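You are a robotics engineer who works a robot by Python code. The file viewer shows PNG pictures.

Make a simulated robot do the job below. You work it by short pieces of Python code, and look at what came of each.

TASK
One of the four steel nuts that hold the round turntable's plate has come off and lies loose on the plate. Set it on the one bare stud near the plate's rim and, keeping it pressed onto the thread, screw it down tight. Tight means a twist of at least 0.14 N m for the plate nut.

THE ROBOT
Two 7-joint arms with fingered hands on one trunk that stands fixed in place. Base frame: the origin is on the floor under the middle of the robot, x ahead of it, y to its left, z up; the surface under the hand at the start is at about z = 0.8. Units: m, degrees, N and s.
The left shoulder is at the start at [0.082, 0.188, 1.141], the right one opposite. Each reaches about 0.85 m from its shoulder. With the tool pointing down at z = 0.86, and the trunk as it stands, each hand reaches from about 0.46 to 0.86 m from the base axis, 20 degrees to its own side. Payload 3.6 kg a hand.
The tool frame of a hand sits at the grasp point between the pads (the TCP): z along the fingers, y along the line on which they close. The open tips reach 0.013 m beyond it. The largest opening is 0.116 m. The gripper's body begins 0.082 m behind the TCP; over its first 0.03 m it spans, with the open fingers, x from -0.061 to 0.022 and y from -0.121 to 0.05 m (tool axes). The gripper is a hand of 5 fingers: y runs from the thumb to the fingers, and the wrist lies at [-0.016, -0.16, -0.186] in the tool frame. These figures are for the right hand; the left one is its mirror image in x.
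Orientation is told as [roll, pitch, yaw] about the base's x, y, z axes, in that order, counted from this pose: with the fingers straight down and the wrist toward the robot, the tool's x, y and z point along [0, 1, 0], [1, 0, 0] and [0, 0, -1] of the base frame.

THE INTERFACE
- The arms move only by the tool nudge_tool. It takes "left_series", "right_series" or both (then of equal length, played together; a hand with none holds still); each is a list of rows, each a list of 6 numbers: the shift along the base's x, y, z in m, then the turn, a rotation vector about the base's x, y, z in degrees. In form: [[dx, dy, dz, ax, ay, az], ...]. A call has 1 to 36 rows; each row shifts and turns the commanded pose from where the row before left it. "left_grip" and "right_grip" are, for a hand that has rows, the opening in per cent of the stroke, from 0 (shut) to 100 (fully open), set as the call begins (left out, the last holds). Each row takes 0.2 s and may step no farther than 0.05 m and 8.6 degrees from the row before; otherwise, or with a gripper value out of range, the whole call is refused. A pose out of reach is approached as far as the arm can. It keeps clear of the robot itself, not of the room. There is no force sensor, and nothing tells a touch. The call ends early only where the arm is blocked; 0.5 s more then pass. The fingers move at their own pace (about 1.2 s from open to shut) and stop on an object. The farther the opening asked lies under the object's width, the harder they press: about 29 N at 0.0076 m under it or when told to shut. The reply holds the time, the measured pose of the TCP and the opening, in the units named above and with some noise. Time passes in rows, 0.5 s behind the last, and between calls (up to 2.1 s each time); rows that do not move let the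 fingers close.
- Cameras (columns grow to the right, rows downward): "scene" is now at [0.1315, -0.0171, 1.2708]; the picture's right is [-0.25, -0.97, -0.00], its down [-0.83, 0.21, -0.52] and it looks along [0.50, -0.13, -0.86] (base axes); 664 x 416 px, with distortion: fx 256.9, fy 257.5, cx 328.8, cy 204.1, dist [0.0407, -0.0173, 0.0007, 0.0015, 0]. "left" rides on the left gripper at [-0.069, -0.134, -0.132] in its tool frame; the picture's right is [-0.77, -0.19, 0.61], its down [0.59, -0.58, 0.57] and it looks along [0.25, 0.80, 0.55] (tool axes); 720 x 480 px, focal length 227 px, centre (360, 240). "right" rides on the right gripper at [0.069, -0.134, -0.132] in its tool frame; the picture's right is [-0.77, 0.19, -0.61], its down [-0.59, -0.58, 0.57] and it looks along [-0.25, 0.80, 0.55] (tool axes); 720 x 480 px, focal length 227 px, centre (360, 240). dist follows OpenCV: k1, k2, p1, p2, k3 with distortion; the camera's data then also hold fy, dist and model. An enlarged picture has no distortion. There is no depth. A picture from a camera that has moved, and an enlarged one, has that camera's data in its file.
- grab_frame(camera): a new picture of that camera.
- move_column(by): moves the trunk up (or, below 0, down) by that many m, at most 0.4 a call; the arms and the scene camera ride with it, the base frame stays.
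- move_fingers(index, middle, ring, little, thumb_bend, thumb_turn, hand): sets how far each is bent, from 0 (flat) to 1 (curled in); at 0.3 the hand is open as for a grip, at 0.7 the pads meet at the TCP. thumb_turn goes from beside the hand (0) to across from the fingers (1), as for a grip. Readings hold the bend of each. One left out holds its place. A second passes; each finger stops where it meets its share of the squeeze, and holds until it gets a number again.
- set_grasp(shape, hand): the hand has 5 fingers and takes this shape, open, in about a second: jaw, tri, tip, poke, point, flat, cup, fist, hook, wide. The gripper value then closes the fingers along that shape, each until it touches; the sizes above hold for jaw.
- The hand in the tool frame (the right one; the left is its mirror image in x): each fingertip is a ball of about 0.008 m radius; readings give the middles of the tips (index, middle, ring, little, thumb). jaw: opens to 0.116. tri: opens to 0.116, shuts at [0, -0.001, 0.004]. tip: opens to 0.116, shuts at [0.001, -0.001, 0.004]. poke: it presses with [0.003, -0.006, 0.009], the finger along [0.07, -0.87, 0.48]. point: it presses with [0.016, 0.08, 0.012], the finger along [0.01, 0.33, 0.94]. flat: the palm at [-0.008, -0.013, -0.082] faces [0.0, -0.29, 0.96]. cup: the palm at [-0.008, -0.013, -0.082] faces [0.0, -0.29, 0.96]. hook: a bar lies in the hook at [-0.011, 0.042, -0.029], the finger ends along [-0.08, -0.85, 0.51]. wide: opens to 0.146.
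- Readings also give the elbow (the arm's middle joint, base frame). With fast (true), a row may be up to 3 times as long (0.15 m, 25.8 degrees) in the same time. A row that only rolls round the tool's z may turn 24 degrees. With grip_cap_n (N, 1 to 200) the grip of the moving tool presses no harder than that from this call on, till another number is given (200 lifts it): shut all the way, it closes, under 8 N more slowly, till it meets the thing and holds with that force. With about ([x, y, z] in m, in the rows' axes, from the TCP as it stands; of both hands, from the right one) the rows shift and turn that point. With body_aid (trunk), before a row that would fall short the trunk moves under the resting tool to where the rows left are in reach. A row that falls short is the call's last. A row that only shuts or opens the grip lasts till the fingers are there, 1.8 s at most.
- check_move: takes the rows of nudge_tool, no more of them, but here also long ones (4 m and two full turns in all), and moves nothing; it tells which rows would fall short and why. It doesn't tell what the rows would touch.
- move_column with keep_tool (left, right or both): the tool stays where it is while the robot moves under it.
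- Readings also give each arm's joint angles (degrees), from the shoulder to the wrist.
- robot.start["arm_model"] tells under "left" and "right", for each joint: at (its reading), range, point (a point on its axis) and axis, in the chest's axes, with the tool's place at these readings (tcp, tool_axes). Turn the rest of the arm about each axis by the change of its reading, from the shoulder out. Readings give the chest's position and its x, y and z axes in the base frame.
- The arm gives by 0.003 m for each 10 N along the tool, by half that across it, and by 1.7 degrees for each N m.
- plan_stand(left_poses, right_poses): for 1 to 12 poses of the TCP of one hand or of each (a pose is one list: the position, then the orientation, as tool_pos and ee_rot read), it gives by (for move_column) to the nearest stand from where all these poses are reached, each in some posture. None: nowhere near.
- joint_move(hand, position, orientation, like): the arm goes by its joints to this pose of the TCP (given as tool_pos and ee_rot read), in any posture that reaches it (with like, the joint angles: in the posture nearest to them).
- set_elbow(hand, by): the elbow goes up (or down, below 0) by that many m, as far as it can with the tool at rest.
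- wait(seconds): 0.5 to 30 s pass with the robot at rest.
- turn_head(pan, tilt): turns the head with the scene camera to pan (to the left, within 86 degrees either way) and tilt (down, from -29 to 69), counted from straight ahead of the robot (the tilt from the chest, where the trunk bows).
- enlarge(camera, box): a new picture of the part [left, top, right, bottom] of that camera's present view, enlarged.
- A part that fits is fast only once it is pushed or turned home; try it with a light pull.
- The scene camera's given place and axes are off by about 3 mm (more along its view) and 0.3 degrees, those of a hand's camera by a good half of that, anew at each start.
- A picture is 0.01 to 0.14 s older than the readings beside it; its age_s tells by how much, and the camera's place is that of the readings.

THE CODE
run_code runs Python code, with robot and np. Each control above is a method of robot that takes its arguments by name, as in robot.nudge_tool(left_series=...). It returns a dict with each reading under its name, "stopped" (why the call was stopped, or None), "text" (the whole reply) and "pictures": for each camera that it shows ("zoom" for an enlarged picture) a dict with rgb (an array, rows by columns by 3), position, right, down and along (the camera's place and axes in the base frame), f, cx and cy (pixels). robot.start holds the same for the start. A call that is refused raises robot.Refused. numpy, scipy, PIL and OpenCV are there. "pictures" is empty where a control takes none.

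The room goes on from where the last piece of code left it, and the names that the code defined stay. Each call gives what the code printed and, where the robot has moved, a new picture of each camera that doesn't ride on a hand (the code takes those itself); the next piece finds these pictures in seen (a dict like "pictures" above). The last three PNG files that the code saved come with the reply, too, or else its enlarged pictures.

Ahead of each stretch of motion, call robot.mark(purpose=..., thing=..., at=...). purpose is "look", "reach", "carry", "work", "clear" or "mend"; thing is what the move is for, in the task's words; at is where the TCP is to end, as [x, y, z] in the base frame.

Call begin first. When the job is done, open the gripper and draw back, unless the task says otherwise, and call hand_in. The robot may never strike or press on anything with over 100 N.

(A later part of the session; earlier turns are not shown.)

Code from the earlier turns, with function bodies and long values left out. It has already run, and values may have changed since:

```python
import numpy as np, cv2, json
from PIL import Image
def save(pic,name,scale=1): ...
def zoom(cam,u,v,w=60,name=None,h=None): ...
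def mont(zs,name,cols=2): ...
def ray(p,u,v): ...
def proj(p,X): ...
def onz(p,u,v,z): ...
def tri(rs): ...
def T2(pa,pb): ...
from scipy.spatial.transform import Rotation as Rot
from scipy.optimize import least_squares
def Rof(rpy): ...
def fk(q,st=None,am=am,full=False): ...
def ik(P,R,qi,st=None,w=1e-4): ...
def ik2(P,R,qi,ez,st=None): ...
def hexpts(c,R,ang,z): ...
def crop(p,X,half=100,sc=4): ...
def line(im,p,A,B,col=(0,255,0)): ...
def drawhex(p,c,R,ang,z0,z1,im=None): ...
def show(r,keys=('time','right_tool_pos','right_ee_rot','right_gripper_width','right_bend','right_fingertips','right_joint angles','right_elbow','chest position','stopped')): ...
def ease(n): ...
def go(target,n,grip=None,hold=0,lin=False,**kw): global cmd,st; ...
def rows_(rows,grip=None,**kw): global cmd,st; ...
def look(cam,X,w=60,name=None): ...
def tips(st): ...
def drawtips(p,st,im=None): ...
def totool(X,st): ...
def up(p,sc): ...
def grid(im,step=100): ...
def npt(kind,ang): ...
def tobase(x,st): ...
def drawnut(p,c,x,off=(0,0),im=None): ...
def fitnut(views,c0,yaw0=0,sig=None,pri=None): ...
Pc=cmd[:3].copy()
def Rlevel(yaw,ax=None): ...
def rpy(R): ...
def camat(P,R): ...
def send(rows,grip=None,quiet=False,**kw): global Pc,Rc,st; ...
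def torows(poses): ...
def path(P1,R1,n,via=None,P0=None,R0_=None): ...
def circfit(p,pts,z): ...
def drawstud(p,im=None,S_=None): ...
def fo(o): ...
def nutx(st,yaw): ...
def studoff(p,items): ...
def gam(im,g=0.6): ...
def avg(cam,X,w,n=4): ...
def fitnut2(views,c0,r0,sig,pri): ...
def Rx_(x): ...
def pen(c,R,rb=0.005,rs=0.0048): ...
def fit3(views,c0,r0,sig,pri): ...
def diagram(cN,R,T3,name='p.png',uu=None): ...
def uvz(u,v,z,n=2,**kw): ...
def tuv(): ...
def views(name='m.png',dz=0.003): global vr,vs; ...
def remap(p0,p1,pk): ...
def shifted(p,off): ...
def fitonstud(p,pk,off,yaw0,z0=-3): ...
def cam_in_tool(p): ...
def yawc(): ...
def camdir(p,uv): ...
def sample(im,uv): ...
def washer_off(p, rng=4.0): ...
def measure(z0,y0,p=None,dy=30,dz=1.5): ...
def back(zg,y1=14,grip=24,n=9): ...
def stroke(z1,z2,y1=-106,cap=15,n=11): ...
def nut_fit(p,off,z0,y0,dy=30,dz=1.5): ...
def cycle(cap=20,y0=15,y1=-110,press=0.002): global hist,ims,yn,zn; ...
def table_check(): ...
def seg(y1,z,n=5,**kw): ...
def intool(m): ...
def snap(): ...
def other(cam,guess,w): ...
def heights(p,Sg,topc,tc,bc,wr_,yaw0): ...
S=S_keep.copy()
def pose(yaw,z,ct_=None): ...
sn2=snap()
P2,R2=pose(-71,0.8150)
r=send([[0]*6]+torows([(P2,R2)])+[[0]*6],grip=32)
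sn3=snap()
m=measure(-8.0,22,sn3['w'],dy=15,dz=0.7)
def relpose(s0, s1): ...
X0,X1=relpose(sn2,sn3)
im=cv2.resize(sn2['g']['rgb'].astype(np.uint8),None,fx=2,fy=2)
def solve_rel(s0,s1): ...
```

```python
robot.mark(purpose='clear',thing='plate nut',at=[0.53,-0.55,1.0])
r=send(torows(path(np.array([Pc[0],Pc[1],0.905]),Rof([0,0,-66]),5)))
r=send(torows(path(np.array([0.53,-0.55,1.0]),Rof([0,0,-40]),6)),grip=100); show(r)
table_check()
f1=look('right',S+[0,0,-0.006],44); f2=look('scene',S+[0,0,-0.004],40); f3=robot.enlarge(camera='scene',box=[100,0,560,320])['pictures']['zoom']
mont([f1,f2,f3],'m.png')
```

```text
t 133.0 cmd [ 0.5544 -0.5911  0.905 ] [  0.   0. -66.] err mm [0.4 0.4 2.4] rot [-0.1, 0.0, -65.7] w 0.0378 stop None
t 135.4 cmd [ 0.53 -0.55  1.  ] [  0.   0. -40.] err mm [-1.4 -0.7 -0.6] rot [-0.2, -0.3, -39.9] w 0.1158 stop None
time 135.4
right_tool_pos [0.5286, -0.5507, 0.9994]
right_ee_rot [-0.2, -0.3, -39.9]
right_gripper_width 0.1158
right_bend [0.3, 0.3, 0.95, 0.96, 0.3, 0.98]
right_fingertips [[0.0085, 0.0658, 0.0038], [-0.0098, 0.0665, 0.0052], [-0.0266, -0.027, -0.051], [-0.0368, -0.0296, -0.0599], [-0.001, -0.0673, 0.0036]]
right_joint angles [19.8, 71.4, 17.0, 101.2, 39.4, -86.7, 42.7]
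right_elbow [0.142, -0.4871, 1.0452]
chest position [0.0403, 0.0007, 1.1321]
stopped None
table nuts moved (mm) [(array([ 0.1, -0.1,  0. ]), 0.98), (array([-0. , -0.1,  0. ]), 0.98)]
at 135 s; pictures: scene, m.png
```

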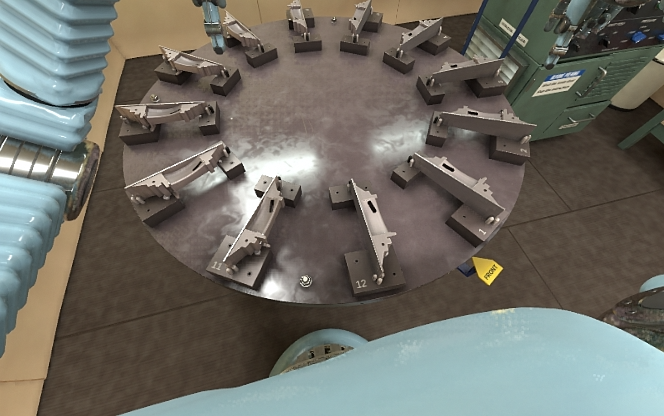

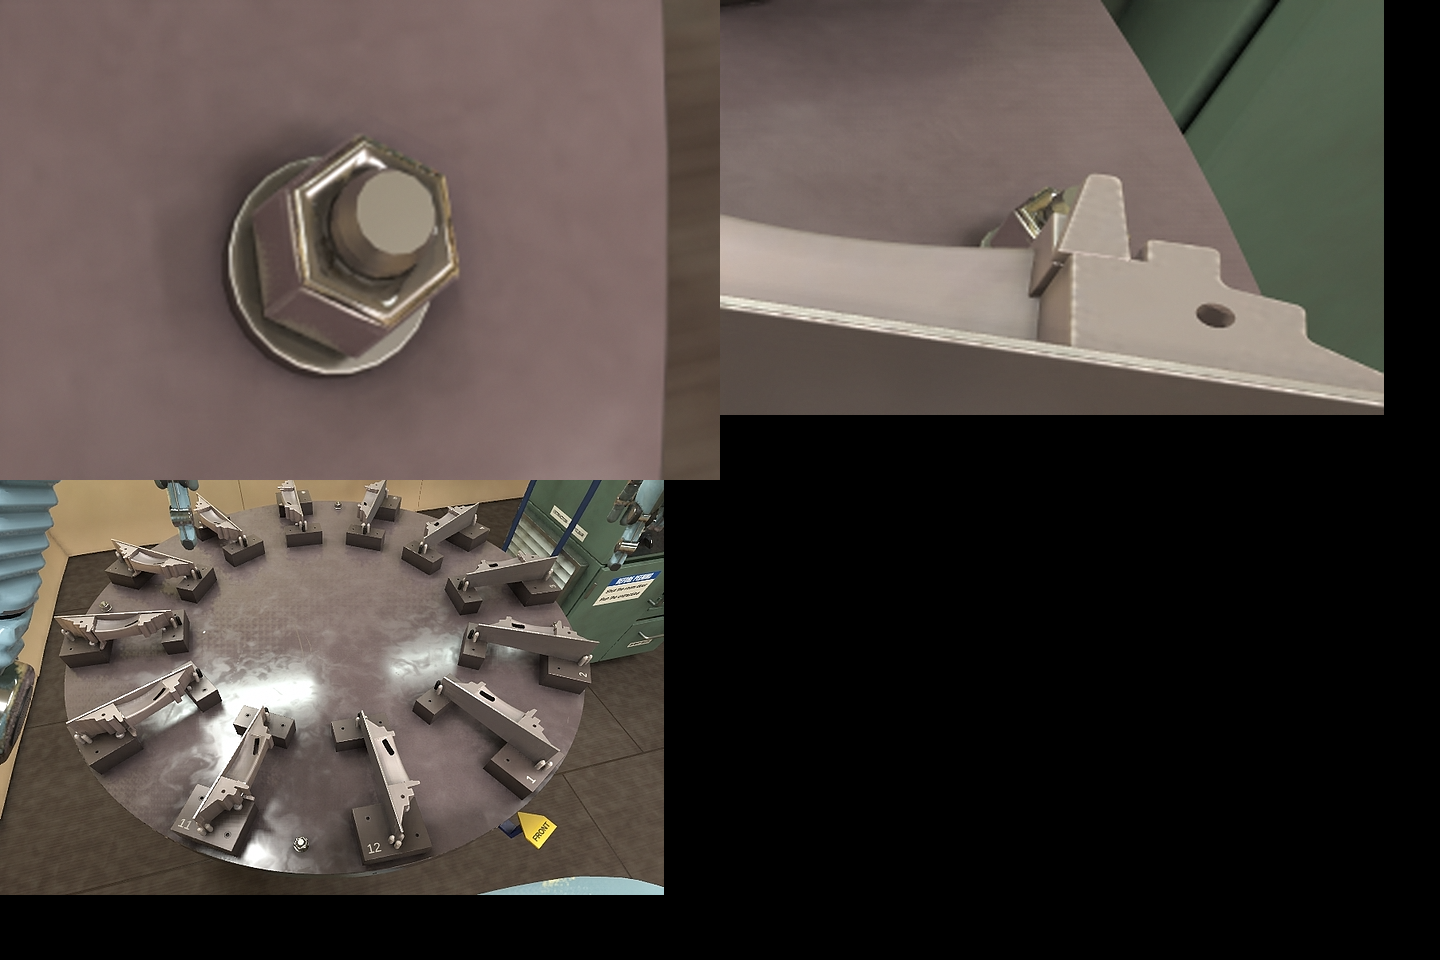

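Request:
hand_in()

```text
Handed in.
```

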